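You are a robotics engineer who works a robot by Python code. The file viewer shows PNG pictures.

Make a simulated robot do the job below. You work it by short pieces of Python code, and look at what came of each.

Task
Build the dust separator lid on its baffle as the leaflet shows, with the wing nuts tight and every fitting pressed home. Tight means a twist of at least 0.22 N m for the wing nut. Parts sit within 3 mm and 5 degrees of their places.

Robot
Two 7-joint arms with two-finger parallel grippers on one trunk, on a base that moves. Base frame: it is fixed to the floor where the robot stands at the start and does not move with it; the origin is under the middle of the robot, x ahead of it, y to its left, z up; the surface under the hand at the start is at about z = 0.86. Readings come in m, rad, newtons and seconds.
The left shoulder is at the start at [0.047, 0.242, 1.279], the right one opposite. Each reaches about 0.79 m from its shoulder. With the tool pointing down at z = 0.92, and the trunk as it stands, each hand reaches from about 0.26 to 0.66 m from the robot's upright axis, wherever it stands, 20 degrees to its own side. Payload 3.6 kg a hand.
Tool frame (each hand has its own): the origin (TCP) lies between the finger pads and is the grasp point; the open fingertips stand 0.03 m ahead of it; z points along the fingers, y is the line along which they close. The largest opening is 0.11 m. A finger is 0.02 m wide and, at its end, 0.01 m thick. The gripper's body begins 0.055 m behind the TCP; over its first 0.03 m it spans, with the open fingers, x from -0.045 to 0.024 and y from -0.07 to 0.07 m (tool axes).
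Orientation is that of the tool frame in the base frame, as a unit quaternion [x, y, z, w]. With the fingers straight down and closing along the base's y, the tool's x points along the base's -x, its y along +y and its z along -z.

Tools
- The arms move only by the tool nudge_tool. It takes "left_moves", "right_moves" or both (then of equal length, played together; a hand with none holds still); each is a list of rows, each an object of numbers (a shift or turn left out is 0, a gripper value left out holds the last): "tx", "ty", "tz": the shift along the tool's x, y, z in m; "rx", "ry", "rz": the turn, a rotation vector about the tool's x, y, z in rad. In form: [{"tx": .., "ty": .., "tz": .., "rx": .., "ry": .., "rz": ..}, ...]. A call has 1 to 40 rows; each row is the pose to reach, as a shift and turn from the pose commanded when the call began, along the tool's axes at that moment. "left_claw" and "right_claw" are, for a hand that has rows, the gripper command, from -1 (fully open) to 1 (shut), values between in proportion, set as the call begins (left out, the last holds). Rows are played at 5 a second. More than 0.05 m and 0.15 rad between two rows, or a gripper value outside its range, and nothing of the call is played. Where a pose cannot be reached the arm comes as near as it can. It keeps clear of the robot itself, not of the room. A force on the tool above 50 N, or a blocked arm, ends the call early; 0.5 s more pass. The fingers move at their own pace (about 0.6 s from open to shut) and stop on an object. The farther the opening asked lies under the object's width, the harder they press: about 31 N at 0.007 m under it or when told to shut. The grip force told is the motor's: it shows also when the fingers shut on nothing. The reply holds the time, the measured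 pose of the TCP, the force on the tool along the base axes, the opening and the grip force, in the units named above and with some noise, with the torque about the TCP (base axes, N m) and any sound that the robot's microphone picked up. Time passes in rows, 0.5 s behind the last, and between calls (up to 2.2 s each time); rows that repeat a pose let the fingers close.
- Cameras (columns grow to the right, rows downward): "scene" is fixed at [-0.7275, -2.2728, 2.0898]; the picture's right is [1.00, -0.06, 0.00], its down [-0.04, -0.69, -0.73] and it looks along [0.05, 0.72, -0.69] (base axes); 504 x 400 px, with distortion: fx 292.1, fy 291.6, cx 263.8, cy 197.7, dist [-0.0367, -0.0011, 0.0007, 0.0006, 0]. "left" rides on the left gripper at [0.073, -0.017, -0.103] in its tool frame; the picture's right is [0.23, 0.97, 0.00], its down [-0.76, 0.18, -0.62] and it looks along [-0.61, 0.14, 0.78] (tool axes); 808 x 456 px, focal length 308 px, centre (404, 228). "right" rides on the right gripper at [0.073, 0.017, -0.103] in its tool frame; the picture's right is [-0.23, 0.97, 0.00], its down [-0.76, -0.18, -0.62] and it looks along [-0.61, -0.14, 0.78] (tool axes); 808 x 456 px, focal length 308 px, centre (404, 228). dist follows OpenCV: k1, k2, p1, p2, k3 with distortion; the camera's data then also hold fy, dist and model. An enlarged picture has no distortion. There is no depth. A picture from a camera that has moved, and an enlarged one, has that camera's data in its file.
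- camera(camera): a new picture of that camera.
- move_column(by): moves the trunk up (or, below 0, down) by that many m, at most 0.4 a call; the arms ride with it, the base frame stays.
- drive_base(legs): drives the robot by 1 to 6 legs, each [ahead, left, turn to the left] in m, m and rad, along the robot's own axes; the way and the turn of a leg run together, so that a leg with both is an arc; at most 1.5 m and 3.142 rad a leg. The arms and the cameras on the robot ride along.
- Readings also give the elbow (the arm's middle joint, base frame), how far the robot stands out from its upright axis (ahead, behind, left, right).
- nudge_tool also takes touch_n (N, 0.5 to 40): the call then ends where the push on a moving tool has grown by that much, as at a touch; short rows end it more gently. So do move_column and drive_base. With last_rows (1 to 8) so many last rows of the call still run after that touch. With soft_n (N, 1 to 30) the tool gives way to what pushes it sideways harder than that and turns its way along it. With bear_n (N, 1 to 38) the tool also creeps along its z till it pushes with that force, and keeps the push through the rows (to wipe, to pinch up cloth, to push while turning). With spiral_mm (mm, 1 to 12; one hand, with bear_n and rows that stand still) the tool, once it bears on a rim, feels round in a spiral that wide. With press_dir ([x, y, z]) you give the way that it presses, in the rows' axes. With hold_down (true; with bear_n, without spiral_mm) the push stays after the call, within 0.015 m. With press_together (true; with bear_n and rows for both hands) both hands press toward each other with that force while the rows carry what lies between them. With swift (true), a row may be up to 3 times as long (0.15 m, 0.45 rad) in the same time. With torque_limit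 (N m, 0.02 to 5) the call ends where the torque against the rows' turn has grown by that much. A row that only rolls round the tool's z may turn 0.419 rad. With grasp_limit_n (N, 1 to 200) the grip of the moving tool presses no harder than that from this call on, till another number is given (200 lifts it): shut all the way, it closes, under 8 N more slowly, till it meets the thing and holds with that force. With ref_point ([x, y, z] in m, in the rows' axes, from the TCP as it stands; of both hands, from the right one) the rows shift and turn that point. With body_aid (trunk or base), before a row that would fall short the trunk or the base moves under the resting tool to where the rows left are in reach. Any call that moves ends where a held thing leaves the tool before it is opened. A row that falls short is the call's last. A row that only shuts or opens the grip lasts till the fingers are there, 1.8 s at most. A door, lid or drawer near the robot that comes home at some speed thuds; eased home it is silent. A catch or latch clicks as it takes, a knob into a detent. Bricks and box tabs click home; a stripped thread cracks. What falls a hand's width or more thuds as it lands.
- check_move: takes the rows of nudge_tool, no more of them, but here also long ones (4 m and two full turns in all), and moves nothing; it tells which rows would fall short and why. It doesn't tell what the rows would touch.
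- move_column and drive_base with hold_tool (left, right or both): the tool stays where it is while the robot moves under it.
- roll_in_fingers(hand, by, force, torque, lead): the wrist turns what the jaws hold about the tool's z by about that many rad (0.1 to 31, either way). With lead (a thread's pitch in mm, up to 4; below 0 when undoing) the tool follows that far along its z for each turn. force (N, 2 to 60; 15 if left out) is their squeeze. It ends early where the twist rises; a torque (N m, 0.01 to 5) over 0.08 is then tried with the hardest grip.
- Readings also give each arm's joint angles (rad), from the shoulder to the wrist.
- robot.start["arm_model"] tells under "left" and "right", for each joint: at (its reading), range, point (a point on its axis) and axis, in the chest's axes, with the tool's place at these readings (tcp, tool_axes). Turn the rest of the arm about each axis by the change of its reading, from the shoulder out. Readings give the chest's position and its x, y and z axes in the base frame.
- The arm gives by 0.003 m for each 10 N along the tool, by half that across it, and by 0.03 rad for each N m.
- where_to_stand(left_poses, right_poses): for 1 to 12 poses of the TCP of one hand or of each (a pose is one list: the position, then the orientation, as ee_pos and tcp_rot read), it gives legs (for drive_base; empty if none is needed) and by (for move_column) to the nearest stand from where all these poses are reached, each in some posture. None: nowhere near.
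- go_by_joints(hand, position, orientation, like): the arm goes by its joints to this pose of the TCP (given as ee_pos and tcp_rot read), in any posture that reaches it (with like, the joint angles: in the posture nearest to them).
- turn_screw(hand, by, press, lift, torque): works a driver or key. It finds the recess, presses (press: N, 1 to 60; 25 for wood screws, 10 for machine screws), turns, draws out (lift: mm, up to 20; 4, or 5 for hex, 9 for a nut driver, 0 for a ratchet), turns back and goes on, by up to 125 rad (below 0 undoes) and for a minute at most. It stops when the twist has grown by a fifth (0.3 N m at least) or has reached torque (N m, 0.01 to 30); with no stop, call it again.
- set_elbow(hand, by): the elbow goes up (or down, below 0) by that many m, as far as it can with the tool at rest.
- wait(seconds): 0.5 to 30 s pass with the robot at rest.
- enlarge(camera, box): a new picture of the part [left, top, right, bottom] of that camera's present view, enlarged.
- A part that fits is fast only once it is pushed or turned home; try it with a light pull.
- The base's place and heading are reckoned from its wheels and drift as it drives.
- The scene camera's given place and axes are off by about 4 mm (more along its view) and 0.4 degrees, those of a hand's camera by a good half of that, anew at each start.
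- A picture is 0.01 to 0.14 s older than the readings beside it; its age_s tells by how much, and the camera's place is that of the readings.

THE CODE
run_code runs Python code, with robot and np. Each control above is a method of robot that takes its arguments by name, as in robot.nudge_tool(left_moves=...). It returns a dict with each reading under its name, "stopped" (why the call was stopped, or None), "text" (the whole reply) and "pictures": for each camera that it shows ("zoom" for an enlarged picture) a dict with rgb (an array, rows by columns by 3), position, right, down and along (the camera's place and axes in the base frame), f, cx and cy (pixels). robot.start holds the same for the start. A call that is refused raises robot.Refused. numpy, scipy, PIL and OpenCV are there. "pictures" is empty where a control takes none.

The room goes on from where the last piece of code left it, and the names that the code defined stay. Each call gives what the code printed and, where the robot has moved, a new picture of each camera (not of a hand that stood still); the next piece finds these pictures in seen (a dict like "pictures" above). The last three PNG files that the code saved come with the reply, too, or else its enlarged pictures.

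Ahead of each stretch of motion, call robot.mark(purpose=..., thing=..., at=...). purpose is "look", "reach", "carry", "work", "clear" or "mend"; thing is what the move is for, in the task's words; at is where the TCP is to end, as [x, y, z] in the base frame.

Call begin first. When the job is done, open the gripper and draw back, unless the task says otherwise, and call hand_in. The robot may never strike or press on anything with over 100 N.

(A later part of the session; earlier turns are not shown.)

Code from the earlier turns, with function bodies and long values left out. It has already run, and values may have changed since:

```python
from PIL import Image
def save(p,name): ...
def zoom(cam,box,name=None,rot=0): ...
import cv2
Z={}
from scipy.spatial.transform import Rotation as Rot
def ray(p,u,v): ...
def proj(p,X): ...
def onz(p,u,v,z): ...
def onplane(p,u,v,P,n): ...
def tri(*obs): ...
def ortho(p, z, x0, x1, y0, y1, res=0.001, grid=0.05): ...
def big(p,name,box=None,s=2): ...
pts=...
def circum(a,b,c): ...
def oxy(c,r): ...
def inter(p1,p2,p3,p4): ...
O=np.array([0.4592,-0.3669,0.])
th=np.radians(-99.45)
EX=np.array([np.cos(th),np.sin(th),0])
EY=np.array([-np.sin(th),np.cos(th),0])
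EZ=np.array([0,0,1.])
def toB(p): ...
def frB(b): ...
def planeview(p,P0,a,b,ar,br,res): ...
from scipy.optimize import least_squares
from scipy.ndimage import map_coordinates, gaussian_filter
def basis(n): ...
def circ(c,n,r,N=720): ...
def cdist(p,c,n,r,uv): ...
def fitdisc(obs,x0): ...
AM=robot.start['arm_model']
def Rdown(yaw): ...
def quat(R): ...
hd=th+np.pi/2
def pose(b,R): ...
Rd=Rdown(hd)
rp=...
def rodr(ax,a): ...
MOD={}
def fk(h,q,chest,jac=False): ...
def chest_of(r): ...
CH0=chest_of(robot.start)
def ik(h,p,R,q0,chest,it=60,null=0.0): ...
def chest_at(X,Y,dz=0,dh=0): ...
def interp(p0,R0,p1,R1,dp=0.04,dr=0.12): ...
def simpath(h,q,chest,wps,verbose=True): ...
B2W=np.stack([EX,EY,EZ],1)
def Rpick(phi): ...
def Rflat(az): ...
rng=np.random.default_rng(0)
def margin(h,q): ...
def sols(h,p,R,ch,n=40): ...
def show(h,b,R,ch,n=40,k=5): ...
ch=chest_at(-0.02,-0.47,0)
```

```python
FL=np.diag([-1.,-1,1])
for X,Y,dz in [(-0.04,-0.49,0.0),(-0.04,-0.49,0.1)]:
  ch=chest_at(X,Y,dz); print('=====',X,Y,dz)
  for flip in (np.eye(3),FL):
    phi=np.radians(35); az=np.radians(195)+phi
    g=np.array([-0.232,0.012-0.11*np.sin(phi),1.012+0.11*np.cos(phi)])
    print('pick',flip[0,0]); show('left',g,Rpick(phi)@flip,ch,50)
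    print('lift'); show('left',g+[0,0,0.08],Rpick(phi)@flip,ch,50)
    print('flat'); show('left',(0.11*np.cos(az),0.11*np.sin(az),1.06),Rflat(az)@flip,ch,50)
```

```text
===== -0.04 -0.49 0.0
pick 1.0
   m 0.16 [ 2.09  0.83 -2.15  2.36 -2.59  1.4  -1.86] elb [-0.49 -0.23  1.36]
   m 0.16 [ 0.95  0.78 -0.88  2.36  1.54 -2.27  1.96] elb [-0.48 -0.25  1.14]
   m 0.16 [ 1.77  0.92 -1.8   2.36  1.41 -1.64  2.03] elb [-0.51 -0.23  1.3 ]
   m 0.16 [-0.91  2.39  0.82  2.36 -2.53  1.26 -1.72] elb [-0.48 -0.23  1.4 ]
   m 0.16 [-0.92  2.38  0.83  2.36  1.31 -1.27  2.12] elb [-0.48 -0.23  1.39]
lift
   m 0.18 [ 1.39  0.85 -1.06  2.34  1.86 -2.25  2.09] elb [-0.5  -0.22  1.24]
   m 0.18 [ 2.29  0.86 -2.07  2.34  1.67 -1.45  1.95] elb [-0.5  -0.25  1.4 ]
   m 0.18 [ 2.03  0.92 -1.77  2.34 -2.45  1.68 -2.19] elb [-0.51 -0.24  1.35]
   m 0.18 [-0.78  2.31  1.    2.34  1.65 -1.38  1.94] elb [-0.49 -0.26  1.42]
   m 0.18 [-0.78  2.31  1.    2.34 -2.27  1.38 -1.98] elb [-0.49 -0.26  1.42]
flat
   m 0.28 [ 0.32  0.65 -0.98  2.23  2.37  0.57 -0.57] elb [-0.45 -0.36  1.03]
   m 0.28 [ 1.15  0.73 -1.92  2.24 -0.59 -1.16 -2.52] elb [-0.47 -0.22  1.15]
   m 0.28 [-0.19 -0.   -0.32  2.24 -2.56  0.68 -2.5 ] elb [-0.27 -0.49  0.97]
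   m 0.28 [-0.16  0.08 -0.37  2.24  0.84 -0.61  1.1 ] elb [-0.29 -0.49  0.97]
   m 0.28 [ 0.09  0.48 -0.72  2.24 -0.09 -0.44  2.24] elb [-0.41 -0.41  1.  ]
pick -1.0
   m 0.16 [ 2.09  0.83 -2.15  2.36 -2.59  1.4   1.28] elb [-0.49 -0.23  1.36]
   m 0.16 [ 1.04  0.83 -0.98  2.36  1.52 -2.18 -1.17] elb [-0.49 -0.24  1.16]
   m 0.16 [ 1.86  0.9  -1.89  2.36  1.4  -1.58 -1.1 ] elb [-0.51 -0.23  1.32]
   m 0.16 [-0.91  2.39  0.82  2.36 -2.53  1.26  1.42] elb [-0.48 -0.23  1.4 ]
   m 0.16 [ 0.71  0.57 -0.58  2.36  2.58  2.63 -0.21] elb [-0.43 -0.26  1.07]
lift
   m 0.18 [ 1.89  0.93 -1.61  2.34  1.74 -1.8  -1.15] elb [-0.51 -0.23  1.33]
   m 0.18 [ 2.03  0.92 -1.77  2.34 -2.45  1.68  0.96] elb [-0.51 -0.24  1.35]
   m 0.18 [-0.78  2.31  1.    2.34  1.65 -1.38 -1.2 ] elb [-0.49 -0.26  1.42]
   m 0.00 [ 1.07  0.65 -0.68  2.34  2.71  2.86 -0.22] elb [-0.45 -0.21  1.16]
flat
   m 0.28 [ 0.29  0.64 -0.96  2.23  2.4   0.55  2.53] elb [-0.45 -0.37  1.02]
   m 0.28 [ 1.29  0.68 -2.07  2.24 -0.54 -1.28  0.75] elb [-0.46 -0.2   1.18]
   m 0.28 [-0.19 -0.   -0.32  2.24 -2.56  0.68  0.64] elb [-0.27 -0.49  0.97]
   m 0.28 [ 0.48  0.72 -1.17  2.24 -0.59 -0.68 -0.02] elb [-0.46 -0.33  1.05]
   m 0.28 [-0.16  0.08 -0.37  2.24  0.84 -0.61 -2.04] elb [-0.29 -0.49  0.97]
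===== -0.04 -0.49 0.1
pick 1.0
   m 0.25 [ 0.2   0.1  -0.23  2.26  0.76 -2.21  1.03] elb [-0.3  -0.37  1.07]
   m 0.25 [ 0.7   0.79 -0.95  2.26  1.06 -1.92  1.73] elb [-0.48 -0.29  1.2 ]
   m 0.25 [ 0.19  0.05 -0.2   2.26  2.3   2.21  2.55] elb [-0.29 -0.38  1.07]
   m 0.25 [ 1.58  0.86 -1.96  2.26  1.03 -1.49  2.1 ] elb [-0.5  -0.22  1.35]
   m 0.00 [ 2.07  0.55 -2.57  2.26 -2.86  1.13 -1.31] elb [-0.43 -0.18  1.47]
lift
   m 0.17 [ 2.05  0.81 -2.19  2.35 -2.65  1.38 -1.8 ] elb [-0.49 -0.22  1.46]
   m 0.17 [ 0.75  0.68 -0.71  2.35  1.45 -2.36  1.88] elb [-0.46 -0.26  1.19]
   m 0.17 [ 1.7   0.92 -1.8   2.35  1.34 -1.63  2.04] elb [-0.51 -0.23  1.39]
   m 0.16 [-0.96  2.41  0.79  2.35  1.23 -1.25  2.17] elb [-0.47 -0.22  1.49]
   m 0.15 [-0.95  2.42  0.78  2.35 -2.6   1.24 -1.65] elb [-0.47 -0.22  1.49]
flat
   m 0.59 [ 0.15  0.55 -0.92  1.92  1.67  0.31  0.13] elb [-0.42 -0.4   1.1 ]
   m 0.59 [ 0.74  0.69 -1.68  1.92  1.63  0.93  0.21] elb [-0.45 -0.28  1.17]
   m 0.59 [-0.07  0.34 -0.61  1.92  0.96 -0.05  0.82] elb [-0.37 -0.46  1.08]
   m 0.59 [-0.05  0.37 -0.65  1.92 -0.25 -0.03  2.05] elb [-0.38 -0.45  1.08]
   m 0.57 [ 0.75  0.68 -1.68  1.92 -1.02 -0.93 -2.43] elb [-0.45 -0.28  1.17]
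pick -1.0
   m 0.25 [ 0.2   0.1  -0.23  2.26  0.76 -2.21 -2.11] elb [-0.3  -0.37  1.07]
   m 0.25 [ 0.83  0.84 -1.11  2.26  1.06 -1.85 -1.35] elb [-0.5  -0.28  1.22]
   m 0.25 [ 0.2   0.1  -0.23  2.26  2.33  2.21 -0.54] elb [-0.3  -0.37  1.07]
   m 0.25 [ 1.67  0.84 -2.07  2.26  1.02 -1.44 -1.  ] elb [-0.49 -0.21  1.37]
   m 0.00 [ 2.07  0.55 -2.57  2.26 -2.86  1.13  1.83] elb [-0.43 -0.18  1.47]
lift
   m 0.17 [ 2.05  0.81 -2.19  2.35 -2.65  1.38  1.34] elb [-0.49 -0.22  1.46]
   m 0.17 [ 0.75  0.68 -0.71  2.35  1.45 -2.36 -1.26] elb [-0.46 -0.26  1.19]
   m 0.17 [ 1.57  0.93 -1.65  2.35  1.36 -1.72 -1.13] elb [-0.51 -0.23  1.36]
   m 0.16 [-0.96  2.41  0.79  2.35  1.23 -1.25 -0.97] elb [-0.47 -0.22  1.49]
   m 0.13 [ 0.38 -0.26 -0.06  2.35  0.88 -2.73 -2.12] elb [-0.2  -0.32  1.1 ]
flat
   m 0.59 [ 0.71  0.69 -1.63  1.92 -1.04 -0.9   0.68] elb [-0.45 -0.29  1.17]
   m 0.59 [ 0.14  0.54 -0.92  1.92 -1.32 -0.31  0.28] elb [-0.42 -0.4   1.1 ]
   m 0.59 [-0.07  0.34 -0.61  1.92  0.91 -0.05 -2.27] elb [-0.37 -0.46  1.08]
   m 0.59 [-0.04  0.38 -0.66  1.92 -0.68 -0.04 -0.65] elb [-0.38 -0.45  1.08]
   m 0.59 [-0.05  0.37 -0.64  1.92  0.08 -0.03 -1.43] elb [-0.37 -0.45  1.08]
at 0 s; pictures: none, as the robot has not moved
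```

```python
for X,Y,dh,dz in [(-0.01,-0.51,15,0.0),(0.0,-0.51,20,0.0)]:
    ch=chest_at(X,Y,dz,np.radians(dh)); print('=====',X,Y,dh,dz)
    q=np.array([1.27,0.89,-1.37,1.39,1.89,-1.73,1.01])
    Rr=Rdown(hd+0.4)
    simpath('right',q,ch,[('sp3',frB((0.342,0.05,0.97)),Rr),('up',frB((0.342,0.05,1.14)),Rr),('B',frB((-0.075,0.052,1.15)),Rr),('Bd',frB((-0.075,0.052,0.99)),Rr),('A',frB((0.016,-0.09,1.15)),Rr),('w2',frB((0.32,-0.122,0.9)),Rr),('w3',frB((0.296,0.006,0.9)),Rr),('wh',frB((0.506,-0.097,0.96)),Rr)])
    for nm,Xd,zc,r,phd in [('wood',-0.232,1.012,0.105,40),('gasket',-0.29,1.027,0.16,35),('blue',-0.355,1.027,0.125,25)]:
        phi=np.radians(phd); az=np.radians(195)+phi; print(nm)
        g=np.array([Xd,0.012-r*np.sin(phi),zc+r*np.cos(phi)]); zt=np.array([0,np.sin(phi),-np.cos(phi)])
        q=np.array([1.86,0.9,-1.89,2.36,1.4,-1.58,-1.1])
        simpath('left',q,ch,[('pre',frB(g-0.06*zt),Rpick(phi)@FL),('pick',frB(g),Rpick(phi)@FL),('lift',frB(g+[0,0,0.07]),Rpick(phi)@FL),
          ('flat',frB((r*np.cos(az),r*np.sin(az),1.08)),Rflat(az)@FL),('down',frB((r*np.cos(az),r*np.sin(az),0.995)),Rflat(az)@FL),('out',frB((0.19*np.cos(az),0.19*np.sin(az),1.0)),Rflat(az)@FL)])
```

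```text
===== -0.01 -0.51 15 0.0
sp3      err 0.000 marg 0.95 q [ 1.16  1.22 -1.31  1.49  1.91 -1.63  0.6 ] elbow [ 0.46 -0.21  1.22] wrist [0.34 0.05 1.16]
up       err 0.000 marg 0.55 q [ 1.53  1.27 -1.26  1.55  2.31 -2.21  0.92] elbow [ 0.46 -0.21  1.27] wrist [0.34 0.05 1.33]
B        err 0.000 marg 0.52 q [ 1.68  0.23 -1.42  1.13  2.28 -2.15  1.51] elbow [ 0.17 -0.09  1.29] wrist [-0.07  0.05  1.34]
Bd       err 0.000 marg 0.62 q [ 1.37  0.21 -1.41  1.09  1.88 -1.85  1.31] elbow [ 0.17 -0.1   1.2 ] wrist [-0.07  0.05  1.18]
A        err 0.000 marg 0.47 q [ 1.74  0.65 -1.48  2.01  2.4  -2.06  1.93] elbow [ 0.3  -0.1   1.31] wrist [ 0.02 -0.09  1.34]
w2       err 0.000 marg 0.23 q [ 0.93  1.51 -1.52  2.09  1.49 -1.21  0.89] elbow [ 0.5  -0.28  1.25] wrist [ 0.32 -0.12  1.09]
w3       err 0.000 marg 0.52 q [ 1.06  1.19 -1.43  1.63  1.72 -1.4   0.73] elbow [ 0.45 -0.21  1.21] wrist [0.3  0.01 1.09]
wh       err 0.000 marg 0.76 q [ 0.98  1.77 -1.47  1.7   1.96 -1.18  0.1 ] elbow [ 0.52 -0.34  1.3 ] wrist [ 0.51 -0.1   1.15]
wood
pre      err 0.000 marg 0.18 q [ 1.87  0.71 -1.8   2.27  1.38 -1.48 -1.27] elbow [-0.49 -0.33  1.33] wrist [-0.23 -0.22  1.28]
pick     err 0.000 marg 0.32 q [ 1.74  0.65 -1.82  2.1   1.23 -1.38 -1.34] elbow [-0.48 -0.31  1.3 ] wrist [-0.23 -0.18  1.24]
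lift     err 0.000 marg 0.40 q [ 1.9   0.66 -1.76  2.11  1.46 -1.43 -1.4 ] elbow [-0.48 -0.32  1.34] wrist [-0.23 -0.18  1.31]
flat     err 0.000 marg 0.29 q [ 0.59  0.46 -1.16  2.08 -0.25 -0.56 -0.41] elbow [-0.4  -0.4   1.03] wrist [-0.17 -0.24  1.08]
down     err 0.000 marg 0.51 q [ 0.35  0.37 -1.03  1.84 -0.63 -0.23 -0.4 ] elbow [-0.37 -0.45  1.  ] wrist [-0.17 -0.24  0.99]
out      err 0.000 marg 0.43 q [ 0.14  0.58 -0.92  2.09 -0.7  -0.19 -0.4 ] elbow [-0.41 -0.53  1.01] wrist [-0.22 -0.31  1.  ]
gasket
pre      err 0.000 marg 0.17 q [ 2.06  0.91 -1.73  2.24  1.76 -1.5  -1.56] elbow [-0.53 -0.39  1.36] wrist [-0.29 -0.22  1.36]
pick     err 0.000 marg 0.31 q [ 1.91  0.85 -1.76  2.15  1.57 -1.41 -1.59] elbow [-0.52 -0.36  1.33] wrist [-0.29 -0.19  1.31]
lift     err 0.000 marg 0.39 q [ 2.07  0.83 -1.71  2.09  1.81 -1.49 -1.65] elbow [-0.51 -0.37  1.37] wrist [-0.29 -0.19  1.38]
flat     err 0.000 marg 0.18 q [ 0.49  0.65 -1.06  2.2  -0.12 -0.37 -0.6 ] elbow [-0.45 -0.45  1.04] wrist [-0.22 -0.27  1.08]
down     err 0.000 marg 0.39 q [ 0.28  0.55 -0.96  1.96 -0.37 -0.07 -0.7 ] elbow [-0.41 -0.49  1.01] wrist [-0.22 -0.27  1.  ]
out      err 0.000 marg 0.47 q [ 0.21  0.63 -0.91  2.04 -0.37 -0.05 -0.7 ] elbow [-0.43 -0.52  1.02] wrist [-0.24 -0.29  1.  ]
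blue
pre      err 0.000 marg 0.25 q [ 2.01  0.89 -1.75  1.89  1.96 -1.51 -1.94] elbow [-0.52 -0.38  1.35] wrist [-0.35 -0.15  1.37]
pick     err 0.000 marg 0.66 q [ 1.88  0.84 -1.77  1.81  1.81 -1.39 -1.98] elbow [-0.52 -0.36  1.33] wrist [-0.35 -0.12  1.31]
lift     err 0.000 marg 0.72 q [ 2.02  0.81 -1.74  1.76  2.01 -1.53 -1.99] elbow [-0.51 -0.36  1.36] wrist [-0.35 -0.12  1.38]
flat     err 0.000 marg 0.45 q [ 0.71  0.62 -1.13  1.98  0.69 -0.12 -1.38] elbow [-0.45 -0.4   1.07] wrist [-0.24 -0.2   1.08]
down     err 0.000 marg 0.60 q [ 0.69  0.59 -1.29  1.75  0.59  0.17 -1.49] elbow [-0.44 -0.4   1.06] wrist [-0.24 -0.2   1.  ]
out      err 0.000 marg 0.61 q [ 0.65  0.79 -1.3   1.9   0.57  0.25 -1.5 ] elbow [-0.48 -0.44  1.08] wrist [-0.29 -0.24  1.  ]
===== 0.0 -0.51 20 0.0
sp3      err 0.000 marg 0.93 q [ 1.11  1.37 -1.32  1.58  1.92 -1.55  0.62] elbow [ 0.47 -0.2   1.24] wrist [0.34 0.05 1.16]
up       err 0.000 marg 0.53 q [ 1.45  1.41 -1.19  1.65  2.33 -2.2   0.95] elbow [ 0.47 -0.2   1.28] wrist [0.34 0.05 1.33]
B        err 0.000 marg 0.50 q [ 1.64  0.35 -1.36  1.25  2.28 -2.21  1.62] elbow [ 0.18 -0.07  1.29] wrist [-0.07  0.05  1.34]
Bd       err 0.000 marg 0.67 q [ 1.31  0.33 -1.33  1.21  1.85 -1.92  1.41] elbow [ 0.18 -0.08  1.19] wrist [-0.07  0.05  1.18]
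A        err 0.000 marg 0.43 q [ 1.69  0.73 -1.42  2.08  2.42 -2.12  2.04] elbow [ 0.3  -0.08  1.3 ] wrist [ 0.02 -0.09  1.34]
w2       err 0.000 marg 0.16 q [ 0.84  1.61 -1.51  2.15  1.43 -1.11  0.94] elbow [ 0.5  -0.26  1.27] wrist [ 0.32 -0.12  1.09]
w3       err 0.000 marg 0.46 q [ 0.98  1.31 -1.39  1.71  1.7  -1.34  0.76] elbow [ 0.46 -0.2   1.22] wrist [0.3  0.01 1.09]
wh       err 0.000 marg 0.67 q [ 0.9   1.9  -1.52  1.76  1.98 -1.03  0.05] elbow [ 0.52 -0.32  1.33] wrist [ 0.51 -0.1   1.15]
wood
pre      err 0.000 marg 0.19 q [ 1.85  0.63 -1.77  2.19  1.37 -1.42 -1.37] elbow [-0.48 -0.35  1.33] wrist [-0.23 -0.22  1.28]
pick     err 0.000 marg 0.41 q [ 1.72  0.56 -1.8   2.02  1.23 -1.33 -1.44] elbow [-0.47 -0.33  1.29] wrist [-0.23 -0.18  1.24]
lift     err 0.000 marg 0.48 q [ 1.88  0.57 -1.74  2.02  1.45 -1.38 -1.49] elbow [-0.47 -0.34  1.34] wrist [-0.23 -0.18  1.31]
flat     err 0.000 marg 0.37 q [ 0.58  0.38 -1.12  2.02 -0.08 -0.47 -0.66] elbow [-0.38 -0.43  1.02] wrist [-0.17 -0.24  1.08]
down     err 0.000 marg 0.57 q [ 0.39  0.32 -1.04  1.79 -0.34 -0.16 -0.73] elbow [-0.35 -0.47  0.99] wrist [-0.17 -0.24  1.  ]
out      err 0.000 marg 0.48 q [ 0.21  0.54 -0.96  2.04 -0.36 -0.13 -0.73] elbow [-0.39 -0.54  1.  ] wrist [-0.22 -0.31  1.  ]
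gasket
pre      err 0.000 marg 0.19 q [ 2.02  0.82 -1.71  2.16  1.75 -1.45 -1.65] elbow [-0.51 -0.41  1.36] wrist [-0.29 -0.22  1.36]
pick     err 0.000 marg 0.40 q [ 1.88  0.75 -1.74  2.06  1.58 -1.36 -1.68] elbow [-0.5  -0.38  1.33] wrist [-0.29 -0.19  1.31]
lift     err 0.000 marg 0.48 q [ 2.03  0.74 -1.68  2.    1.8  -1.45 -1.74] elbow [-0.5  -0.39  1.37] wrist [-0.29 -0.19  1.38]
flat     err 0.000 marg 0.27 q [ 0.53  0.58 -1.07  2.13  0.14 -0.31 -0.88] elbow [-0.43 -0.47  1.04] wrist [-0.22 -0.27  1.08]
down     err 0.000 marg 0.45 q [ 0.39  0.52 -1.05  1.9  -0.04 -0.03 -1.  ] elbow [-0.4  -0.5   1.01] wrist [-0.22 -0.27  1.  ]
out      err 0.000 marg 0.53 q [ 0.33  0.61 -1.02  1.99 -0.04 -0.01 -1.  ] elbow [-0.42 -0.52  1.02] wrist [-0.24 -0.29  1.  ]
blue
pre      err 0.000 marg 0.27 q [ 1.98  0.77 -1.73  1.78  1.97 -1.48 -2.02] elbow [-0.51 -0.39  1.35] wrist [-0.35 -0.15  1.37]
pick     err 0.000 marg 0.77 q [ 1.85  0.71 -1.75  1.7   1.83 -1.37 -2.07] elbow [-0.5  -0.37  1.33] wrist [-0.35 -0.12  1.31]
lift     err 0.000 marg 0.83 q [ 1.98  0.69 -1.71  1.65  2.02 -1.5  -2.08] elbow [-0.49 -0.37  1.36] wrist [-0.35 -0.12  1.38]
flat     err 0.000 marg 0.54 q [ 0.85  0.57 -1.28  1.9   1.01 -0.04 -1.66] elbow [-0.45 -0.41  1.09] wrist [-0.24 -0.2   1.08]
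down     err 0.000 marg 0.68 q [ 0.91  0.53 -1.56  1.68  0.87  0.31 -1.71] elbow [-0.44 -0.39  1.09] wrist [-0.24 -0.2   1.  ]
out      err 0.000 marg 0.69 q [ 0.93  0.73 -1.62  1.83  0.82  0.39 -1.69] elbow [-0.48 -0.43  1.11] wrist [-0.29 -0.24  1.  ]
at 0 s; pictures: none, as the robot has not moved
```

```python
def tiles(cam,box,w=135,h=76):
    out=[]; l,t,r,b=box
    nx=int(np.ceil((r-l)/w)); ny=int(np.ceil((b-t)/h))
    for y in np.linspace(t,max(t,b-h),ny):
        for x in np.linspace(l,max(l,r-w),nx):
            out.append(zoom(cam,[int(x),int(y),int(x)+w,int(y)+h]))
    return out
T0={'right':tiles('right',[160,40,808,310],200,113),'left':tiles('left',[0,0,480,280],200,113)}
r=robot.camera(camera='right'); print(r.keys()); print(r['text'])
robot.mark(purpose='reach',thing='spacers on the tray',at=[0.30,-0.60,1.28])
r=robot.drive_base(legs=[[-0.053,-0.274,0.096]]); print(r['text'])
LAST=r
```

```text
dict_keys(['stopped', 'text', 'taken', 'pictures'])
taken
time_s: 2.7
left_ee_pos: [0.3724, -0.2731, 1.2345]
left_tcp_rot: [-0.048, 0.999, 0.0, 0.0]
left_wrist_force: [-0.2, -0.1, -0.2]
left_moment: [-0.01, -0.02, -0.02]
left_width: 0.11
left_finger_force: 0.0
left_joint angles: [2.164, 0.08, -1.742, 1.496, -1.614, 1.813, -2.358]
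left_elbow: [0.2582, -0.0084, 1.4291]
right_ee_pos: [0.3045, -0.6022, 1.2808]
right_tcp_rot: [-0.049, 0.999, 0.001, 0.001]
right_wrist_force: [0.2, 0.8, 0.0]
right_moment: [0.01, 0.0, -0.01]
right_width: 0.1101
right_finger_force: 0.0
right_joint angles: [0.225, 2.311, 0.112, 2.114, 2.861, -1.705, 0.984]
right_elbow: [0.0486, -0.7377, 1.4919]
trunk travel left (down, up): [-0.394, 0.369]
robot x, y, heading: [-0.0361, -0.2775, 0.093]
stands out: [0.469, 0.295, 0.306, 0.547]
chest position: [-0.012, -0.2726, 1.2806]
chest axes: [[0.9927, 0.0937, -0.0765], [-0.094, 0.9956, -0.0004], [0.0762, 0.0076, 0.9971]]
at 3 s; pictures: scene, right, left, 051_zoom.png, 052_zoom.png, 053_zoom.png
```

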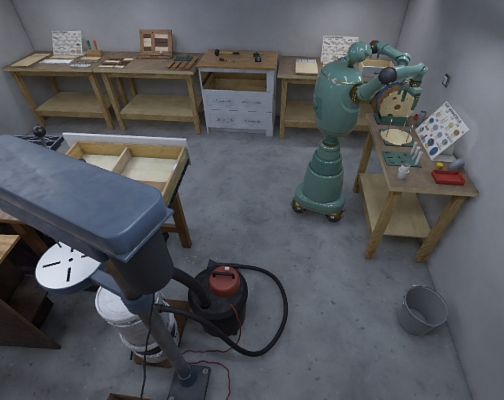

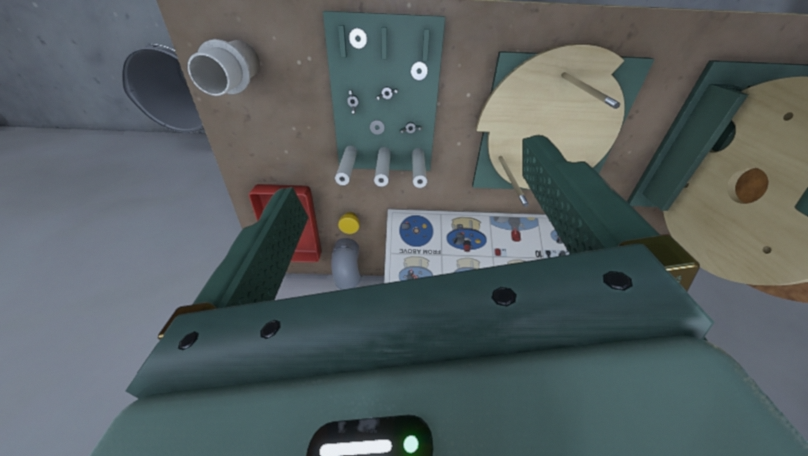

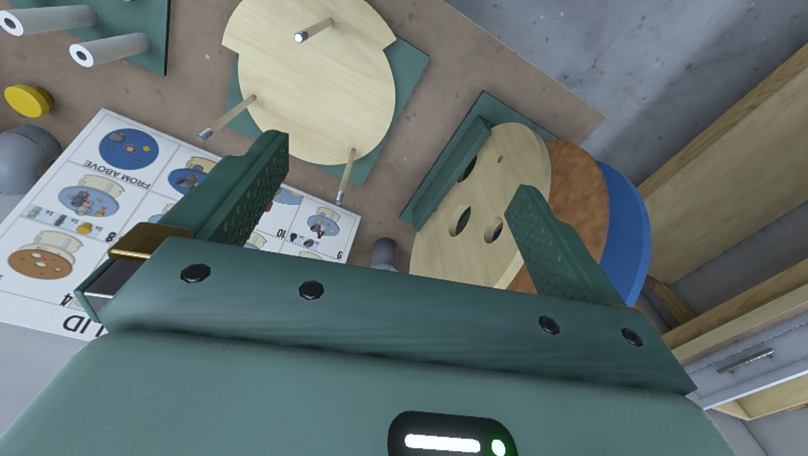

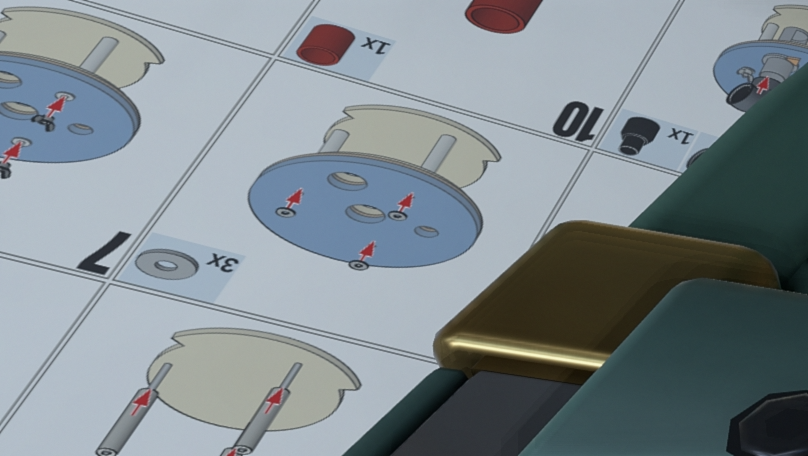

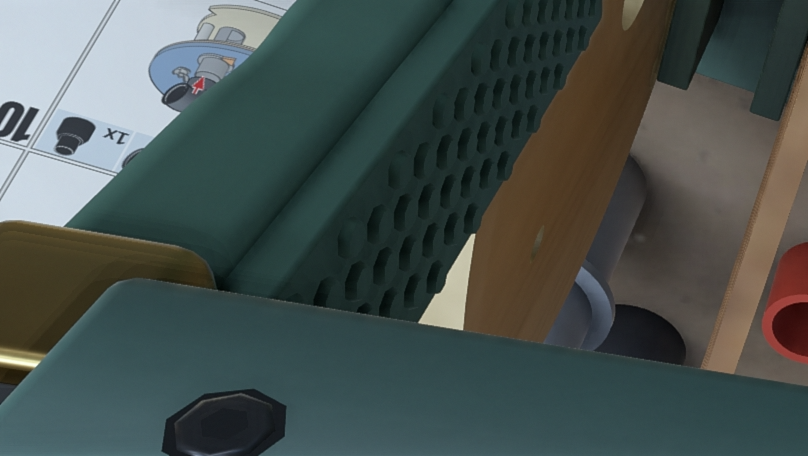

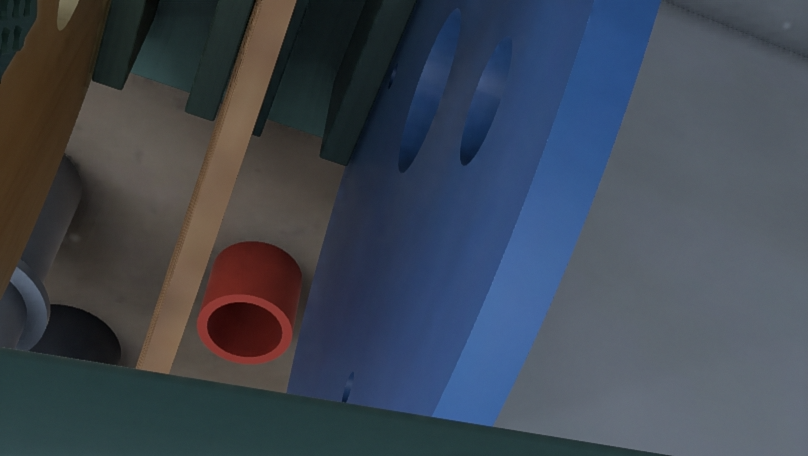

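```python
import pickle
CAL={'left':np.zeros(6),'right':np.zeros(6),'scene':np.zeros(6)}
def camRt(p):
    R=np.stack([p['right'],p['down'],p['along']],1); U,_,Vt=np.linalg.svd(R); return U@Vt,np.array(p['position'],float)
def corr(p,cam=None,d=None):
    d=CAL[cam or p['cam']] if d is None else d
    R,t=p['raw'] if 'raw' in p else camRt(p)
    q=dict(p); q['raw']=(R,t); R2=R@Rot.from_rotvec(d[3:]).as_matrix(); q['position']=t+R@d[:3]; q['right'],q['down'],q['along']=R2.T
    return q
STAND=1; VIEW=1
def zoom(cam,box,name=None,rot=0):
    z=robot.enlarge(camera=cam,box=[int(b) for b in box])['pictures']['zoom']; z=dict(z); z['cam']=cam; z['stand']=STAND; z['view']=VIEW
    if name:
        im=Image.fromarray(z['rgb'].astype(np.uint8)); (im.rotate(rot,expand=True) if rot else im).save(name)
    return corr(z)
def full(cam):
    z=dict(robot.camera(camera=cam)['pictures'][cam]); z['cam']=cam; z['stand']=STAND; z['view']=VIEW; return corr(z)
def zat(cam,X,w=135,F=None):
    F=F or full(cam); u,v=proj(F,X); H,W=F['rgb'].shape[:2]; h=w*H/W
    l=np.clip(u-w/2,0,W-w); t=np.clip(v-h/2,0,H-h)
    return zoom(cam,[l,t,l+w,t+h])
def gimg(p,s=1.0):
    key='g%.1f'%s
    if key not in p: p[key]=gaussian_filter(p['rgb'].astype(np.float32),(s,s,0))
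    return p[key]
def samp(g,uv): 
    uv=uv.astype(np.float32); sh=uv.shape[:-1]
    return np.stack([map_coordinates(g[...,k],[uv[...,1].ravel()-0.5,uv[...,0].ravel()-0.5],order=1,mode='nearest').reshape(sh) for k in range(3)],-1)
def curve(p,P3,closed=True):
    q=proj(p,P3); t=np.gradient(q,axis=0); n=np.stack([t[:,1],-t[:,0]],1); n/=np.linalg.norm(n,axis=1)[:,None]+1e-12; return q,n
def edges(p,q,n,w=4,s=1.0):
    g=gimg(p,s); o=np.arange(-w-1,w+1.01,0.5); S=samp(g,q[:,None]+o[None,:,None]*n[:,None])
    G=np.linalg.norm(S[:,2:]-S[:,:-2],axis=-1); o=o[1:-1]; i=np.clip(G.argmax(1),1,len(o)-2); a=np.arange(len(q))
    y0,y1,y2=G[a,i-1],G[a,i],G[a,i+1]; den=y0-2*y1+y2; off=o[i]+0.5*np.clip(np.where(np.abs(den)>1e-6,0.5*(y0-y2)/np.where(np.abs(den)>1e-6,den,1),0),-1,1)
    H,W=g.shape[:2]; ok=(q[:,0]>w+2)&(q[:,0]<W-w-2)&(q[:,1]>w+2)&(q[:,1]<H-w-2)&(G.argmax(1)>0)&(G.argmax(1)<len(o)-1)
    return off,y1*ok
def fitcirc(p,c,n,rs,search=25,w=3,N=72,mask=None,fixscale=False):
    rs=np.atleast_1d(rs); c=np.asarray(c,float); c2=proj(p,c)
    cs=[curve(p,circ(c,n,r,N)) for r in rs]; q=np.vstack([a for a,b in cs]); nn=np.vstack([b for a,b in cs]); idx=np.repeat(np.arange(len(rs)),N)
    if mask is not None:
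        k=mask(np.vstack([circ(c,n,r,N) for r in rs])-c); q,nn,idx=q[k],nn[k],idx[k]
    g=gimg(p,1.5); sh=np.zeros(2)
    if search:
        o=np.arange(-search,search+1,1.5 if search<40 else 2.0); D=np.stack(np.meshgrid(o,o),-1).reshape(-1,2)
        U=q[None,::2]+D[:,None]; sc=np.sqrt(np.linalg.norm(samp(g,U+1.5*nn[::2])-samp(g,U-1.5*nn[::2]),axis=-1)).mean(1); sh=D[sc.argmax()]
    x=np.r_[sh,np.zeros(len(rs))]
    for it in range(4):
        qq=q+x[:2]+(q-c2)*x[2:][idx][:,None]; off,G=edges(p,qq,nn,w); ok=G>max(2,0.15*np.percentile(G,80))
        A=np.zeros((len(q),len(x))); A[:,:2]=nn; 
        if not fixscale: A[np.arange(len(q)),2+idx]=((q-c2)*nn).sum(1)
        s=least_squares(lambda d:A[ok]@d-off[ok],np.zeros(len(x)),loss='cauchy',f_scale=0.4); x=x+s.x
    res=np.abs(s.fun); qq=q+x[:2]+(q-c2)*x[2:][idx][:,None]
    return dict(uv=c2+x[:2],r=rs*(1+x[2:]),inl=float((res<0.7).sum()/len(q)),q=qq,p=p)
def crop(f,half=None,size=260,label=''):
    p=f['p']; u,v=f['uv']; half=half or max(25,1.5*np.abs(f['q']-f['uv']).max()); s=size/(2*half)
    M=np.array([[s,0,size/2-s*(u-0.5)],[0,s,size/2-s*(v-0.5)]]); im=cv2.warpAffine(p['rgb'].astype(np.uint8),M,(size,size),flags=cv2.INTER_CUBIC)
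    for a in list(f['q'][::2])+[f['uv']]:
        b=M@np.r_[a-0.5,1]; cv2.circle(im,(int(round(b[0])),int(round(b[1]))),1,(255,0,0),-1)
    cv2.putText(im,label,(3,14),0,0.5,(255,255,0),1); return im
def sheet(ims,name='a.png',cols=5):
    while len(ims)%cols and len(ims)>cols: ims=ims+[np.zeros_like(ims[0])]
    Image.fromarray(np.vstack([np.hstack(ims[i:i+cols]) for i in range(0,len(ims),cols)])).save(name)
OBS=[]
def addobs(name,p,uv,sig=0.5):
    OBS[:]=[o for o in OBS if not(o['name']==name and o['cam']==p['cam'] and o['view']==p['view'])]
    OBS.append(dict(name=name,cam=p['cam'],stand=p['stand'],view=p['view'],R=p['raw'][0],t=p['raw'][1],xy=np.array([(uv[0]-p['cx'])/p['f'],(uv[1]-p['cy'])/p['f']]),sig=sig/p['f']))
PT={k:onz(*pts[k][0],1.034) for k in ['A_top','B_top','C_top']}
PT={k[0]:v for k,v in PT.items()}
for k in ['sp3','sp2','w1','w2','w3','n1','n2','n3']: PT[k]=onz(*pts[k][0],tri(*pts[k])[0][2])
PT['sp1']=2*PT['sp2']-PT['sp3']
RAD={'A':[0.0031],'B':[0.0031],'C':[0.0031]}
for i in '123': RAD['sp'+i]=[0.010,0.0046]; RAD['w'+i]=[0.012,0.0043]; RAD['n'+i]=[0.008,0.0041]
def measure(cam,names,search=30,add=True,w=135):
    F=full(cam); ims=[];out={}
    for k in names:
        z=zat(cam,PT[k],w,F); f=fitcirc(z,PT[k],EZ,RAD[k],search); out[k]=f
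        print(cam,k,'shift px',(f['uv']-proj(z,PT[k])).round(1),'r mm',(f['r']*1000).round(2),'inl %.2f'%f['inl'],'at z',onz(z,*f['uv'],PT[k][2]))
        if add: addobs(k,z,f['uv'])
        ims.append(crop(f,label=cam[0]+' '+k))
    return ims,out
i1,_=measure('right',['A','C','sp1','sp2','sp3','w1','w2','w3','n1','n2','n3'],40)
i2,_=measure('left',['A','B','C','sp1','sp2'],50)
sheet(i1+i2,cols=6)
```

```text
right A shift px [-28.   -0.6] r mm [2.91] inl 0.57 at z [ 0.3673 -0.3733  1.034 ]
right C shift px [-33.7 -23.2] r mm [2.91] inl 0.60 at z [ 0.4837 -0.4605  1.034 ]
right sp1 shift px [-21.   -1.9] r mm [10.48  4.65] inl 1.00 at z [ 0.471  -0.6004  0.9704]
right sp2 shift px [-21.3  -1.4] r mm [10.49  4.65] inl 1.00 at z [ 0.461  -0.6592  0.9701]
right sp3 shift px [-21.4  -1. ] r mm [10.49  4.65] inl 1.00 at z [ 0.4511 -0.7181  0.9697]
right w1 shift px [-14.7  -4. ] r mm [12.04  4.28] inl 1.00 at z [ 0.3378 -0.5844  0.8711]
right w2 shift px [-14.7  -7.1] r mm [12.07  4.28] inl 1.00 at z [ 0.2843 -0.6671  0.8698]
right w3 shift px [-15.8  -3.7] r mm [11.98  4.3 ] inl 1.00 at z [ 0.4147 -0.6638  0.8715]
right n1 shift px [-15.5  -3.4] r mm [8.05 4.24] inl 0.93 at z [ 0.4203 -0.6075  0.88  ]
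right n2 shift px [-15.7  -4.8] r mm [8.07 4.24] inl 0.94 at z [ 0.3609 -0.6375  0.8792]
right n3 shift px [-16.2  -5.1] r mm [8.05 4.25] inl 0.94 at z [ 0.366  -0.6933  0.879 ]
left A shift px [-24.1 -35.4] r mm [3.01] inl 1.00 at z [ 0.3648 -0.3719  1.034 ]
left B shift px [-22.4 -19.6] r mm [2.99] inl 0.86 at z [ 0.5201 -0.3074  1.034 ]
left C shift px [-43.7  35.7] r mm [2.79] inl 0.24 at z [ 0.5009 -0.4599  1.034 ]
left sp1 shift px [-52.7 -42.3] r mm [10.7   4.82] inl 0.98 at z [ 0.4675 -0.6021  0.9704]
left sp2 shift px [-44.9  -6.6] r mm [9.97 4.48] inl 0.11 at z [ 0.4635 -0.6607  0.9701]
at 3 s; pictures: a.png
```

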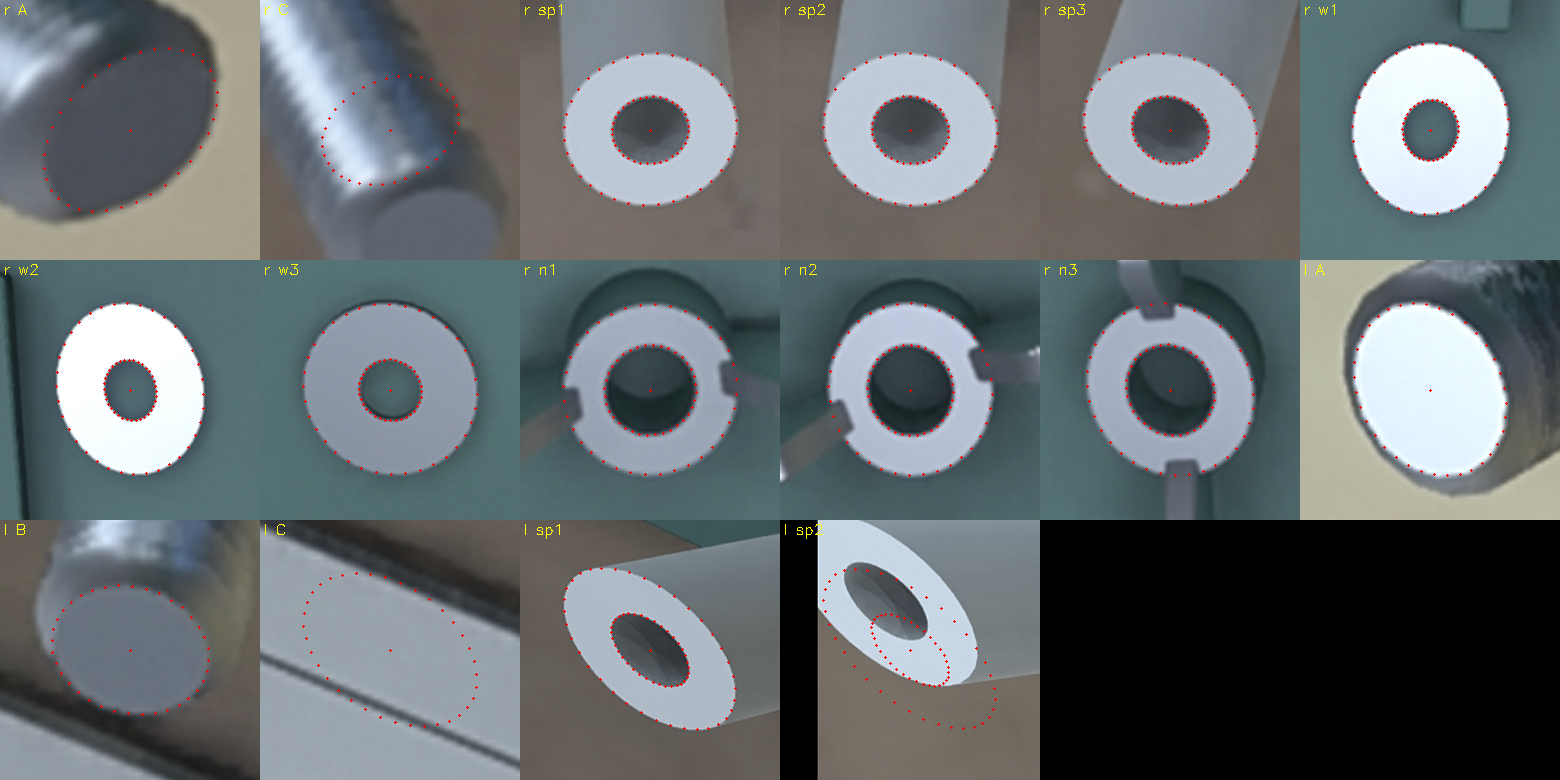

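```python
OBS[:]=[o for o in OBS if (o['cam'],o['name']) not in [('right','C'),('left','C'),('left','sp2')]]
# stand-0 observations from the stored enlargements
def tag(p,cam):
    p['cam']=cam;p['stand']=0;p['view']=0; return corr(p)
ims=[]
for k,(pk,u,v) in {'A':('r_rod1',398.5,348),'B':('r_rod2',718,399),'C':('r_rod2',80,407),'sp3':('r_small',310,415),'sp2':('r_small',400,411),'w1':('r_w',587,285),'w2':('r_w',195,151),'w3':('r_n',411,276),'n1':('r_n',583,266),'n2':('r_n',384,94),'n3':('r_n',216,155)}.items():
    p=tag(Z[pk],'right'); f=fitcirc(p,onz(p,u,v,PT[k][2]),EZ,[0.003] if k in 'ABC' else RAD[k],3); addobs(k,p,f['uv']); ims.append(crop(f,label='0 '+k))
p=tag(Z['l_rod'],'left'); f=fitcirc(p,onz(p,467,421,1.034),EZ,[0.003],3); addobs('B',p,f['uv']); ims.append(crop(f,label='0 lB'))
for k in 'ABC': RAD[k]=[0.003]
for i in '123': RAD['sp'+i]=[0.0105,0.00465]
for k in PT: PT[k]=PT[k]+np.array([-0.001,-0.0065,0])
i1,_=measure('right',['C'],12)
PTs=dict(PT); PT['C']=PT['C']+[-0.004,0,0]; PT['sp2']=PT['sp2']+[-0.004,-0.003,0]
i2,_=measure('left',['C','sp2'],25); PT=PTs
sheet(ims+i1+i2,cols=5)
```

```text
right C shift px [-2.6 -2.9] r mm [3.26] inl 0.44 at z [ 0.4893 -0.4593  1.034 ]
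left C shift px [8.1 7.3] r mm [2.93] inl 0.88 at z [ 0.4872 -0.4574  1.034 ]
left sp2 shift px [14.7  5.9] r mm [10.47  4.72] inl 0.86 at z [ 0.4574 -0.6614  0.9701]
at 3 s; pictures: a.png
```

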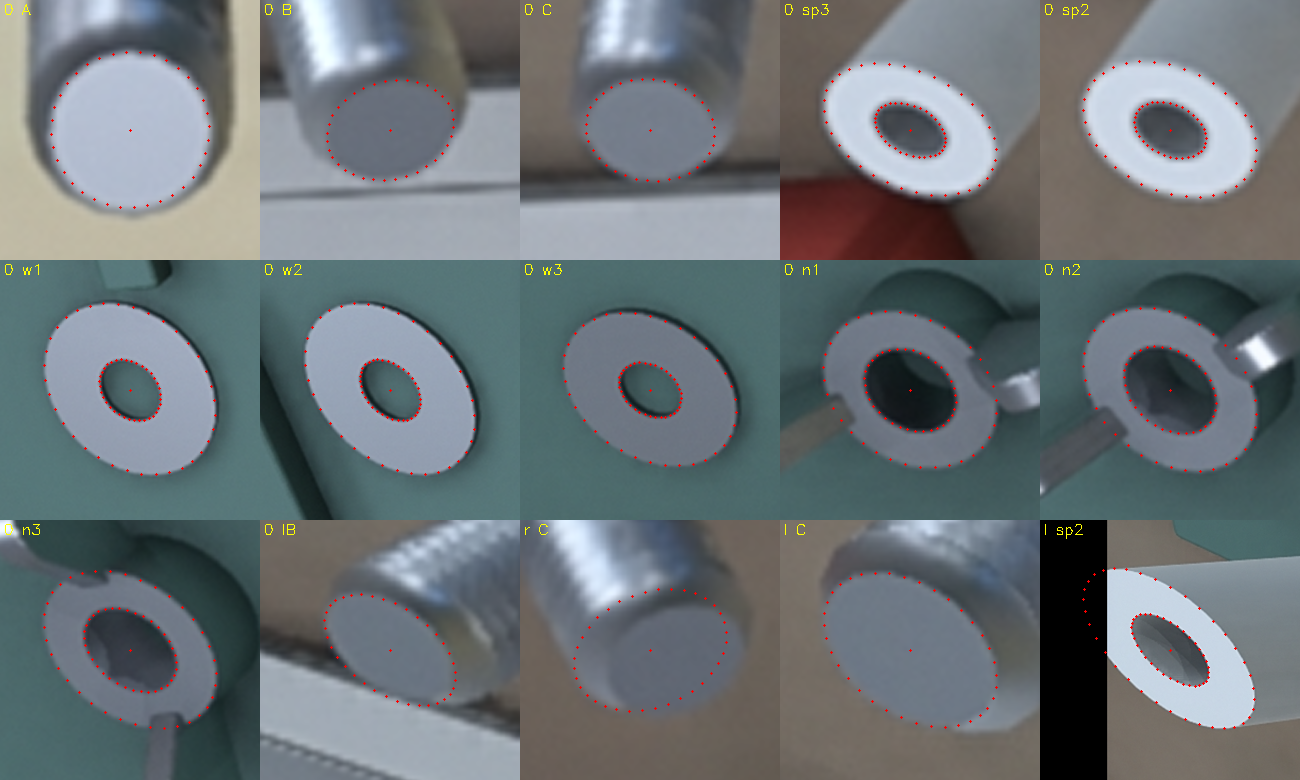

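```python
z=zat('right',PT['C']); uv=proj(z,PT['C'])+[2.2,-1.9]; f=fitcirc(z,onz(z,*uv,1.034),EZ,[0.003],0,w=2,fixscale=True); addobs('C',z,f['uv'],1.0); print(f['uv']-uv,f['inl'])
SOFF={}; REF=1
GROUPS=[['A','B','C'],['sp1','sp2','sp3'],['w1','w2','w3'],['n1','n2','n3']]
PRI={}
def ba(verbose=True,sp=0.0003,sr=0.0008):
    global VOFF
    names=sorted({o['name'] for o in OBS}); stands=sorted({o['stand'] for o in OBS if o['cam']!='scene'}-{REF}); views=sorted({(o['cam'],o['view']) for o in OBS if o['cam']!='scene'})
    ni={k:12+3*i for i,k in enumerate(names)}; b=12+3*len(names); si={k:b+3*i for i,k in enumerate(stands)}; b+=3*len(stands); vi={k:b+6*i for i,k in enumerate(views)}; b+=6*len(views)
    x0=np.zeros(b); x0[:6]=CAL['left']; x0[6:12]=CAL['right']
    for k in names: x0[ni[k]:ni[k]+3]=PT[k]
    for s in stands: x0[si[s]:si[s]+3]=SOFF.get(s,np.zeros(3))
    byv={v:[o for o in OBS if (o['cam'],o['view'])==v] for v in views}
    def f(x,split=False):
        r=[]
        for v,os in byv.items():
            d=(x[:6] if v[0]=='left' else x[6:12])+x[vi[v]:vi[v]+6]; Rd_=Rot.from_rotvec(d[3:]).as_matrix()
            for o in os:
                R=o['R']@Rd_; t=o['t']+o['R']@d[:3]
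                if o['stand']!=REF:
                    s=x[si[o['stand']]:si[o['stand']]+3]; Rz=rodr(EZ,s[2]); R=Rz@R; t=Rz@(t-O)+O+[s[0],s[1],0]
                c=R.T@(x[ni[o['name']]:ni[o['name']]+3]-t); r.append((c[:2]/c[2]-o['xy'])/o['sig'])
        if split: return [o for v,os in byv.items() for o in os],np.array(r)
        r=list(np.ravel(r))
        for i in (0,6): r+=list(x[i:i+3]/0.0025)+list(x[i+3:i+6]/0.004)
        for v in views: r+=list(x[vi[v]:vi[v]+3]/sp)+list(x[vi[v]+3:vi[v]+6]/sr)
        for s in stands: r+=list(x[si[s]:si[s]+3]/0.03)
        for g in GROUPS:
            g=[k for k in g if k in ni]; r+=[(x[ni[a]+2]-x[ni[c]+2])/0.0002 for a,c in zip(g,g[1:])]
        for k in names:
            mu,sg=PRI.get(k,(PT[k],0.05)); r+=list((x[ni[k]:ni[k]+3]-mu)/sg)
        return np.array(r)
    s=least_squares(f,x0,x_scale=0.001,loss='soft_l1',f_scale=2.0); x=s.x; sd=np.sqrt(np.diag(np.linalg.pinv(s.jac.T@s.jac)))
    CAL['left']=x[:6].copy(); CAL['right']=x[6:12].copy()
    for k in names: PT[k]=x[ni[k]:ni[k]+3].copy()
    for k in stands: SOFF[k]=x[si[k]:si[k]+3].copy()
    VOFF={v:x[vi[v]:vi[v]+6].copy() for v in views}
    if verbose:
        print('left',(x[:6]*1000).round(1),'sd',(sd[:6]*1000).round(1)); print('right',(x[6:12]*1000).round(1),'sd',(sd[6:12]*1000).round(1)); print('stands',SOFF)
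        for k in names:
            if verbose is True or k in verbose: print(k,PT[k],'sd',(sd[ni[k]:ni[k]+3]*1000).round(1))
        os,r=f(x,True); print('rms',np.sqrt((r**2).mean()).round(2),'bad',[(o['name'],o['cam'],o['view'],e.round(1)) for o,e in zip(os,r) if np.abs(e).max()>3])
        print('max view offs',np.abs(np.array(list(VOFF.values()))).max(0)*1000)
ba()
```

```text
[-0.4425  1.2316] 0.6805555555555556
left [-1.   1.3  0.9 -1.3  5.2 -0.8] sd [2.3 2.  2.  2.5 2.5 2.5]
right [ 0.2 -1.5 -1.1  0.7 -3.7 -0.3] sd [2.4 2.  1.9 2.2 2.4 2.5]
stands {0: array([ 0.0007, -0.003 , -0.0034])}
A [ 0.3673 -0.3719  1.0302] sd [2.3 2.1 4. ]
B [ 0.5242 -0.3061  1.0302] sd [3.5 2.6 4. ]
C [ 0.4912 -0.4578  1.0302] sd [3.2 2.  4. ]
n1 [ 0.4192 -0.6087  0.8779] sd [2.8 2.7 5.6]
n2 [ 0.3593 -0.6386  0.8779] sd [2.4 2.9 5.6]
n3 [ 0.3643 -0.6947  0.8779] sd [2.5 3.4 5.6]
sp1 [ 0.4705 -0.6015  0.9681] sd [3.1 2.6 4.7]
sp2 [ 0.4603 -0.6606  0.968 ] sd [3.1 3.1 4.7]
sp3 [ 0.4501 -0.7197  0.968 ] sd [3.  3.6 4.7]
w1 [ 0.3362 -0.5854  0.8699] sd [2.3 2.5 5.7]
w2 [ 0.2822 -0.668   0.8699] sd [2.2 3.1 5.7]
w3 [ 0.4133 -0.6652  0.8699] sd [2.8 3.1 5.7]
rms 0.14 bad []
max view offs [0.1161 0.2874 0.079  0.5945 0.4805 0.4604]
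at 3 s; pictures: 081_zoom.png
```

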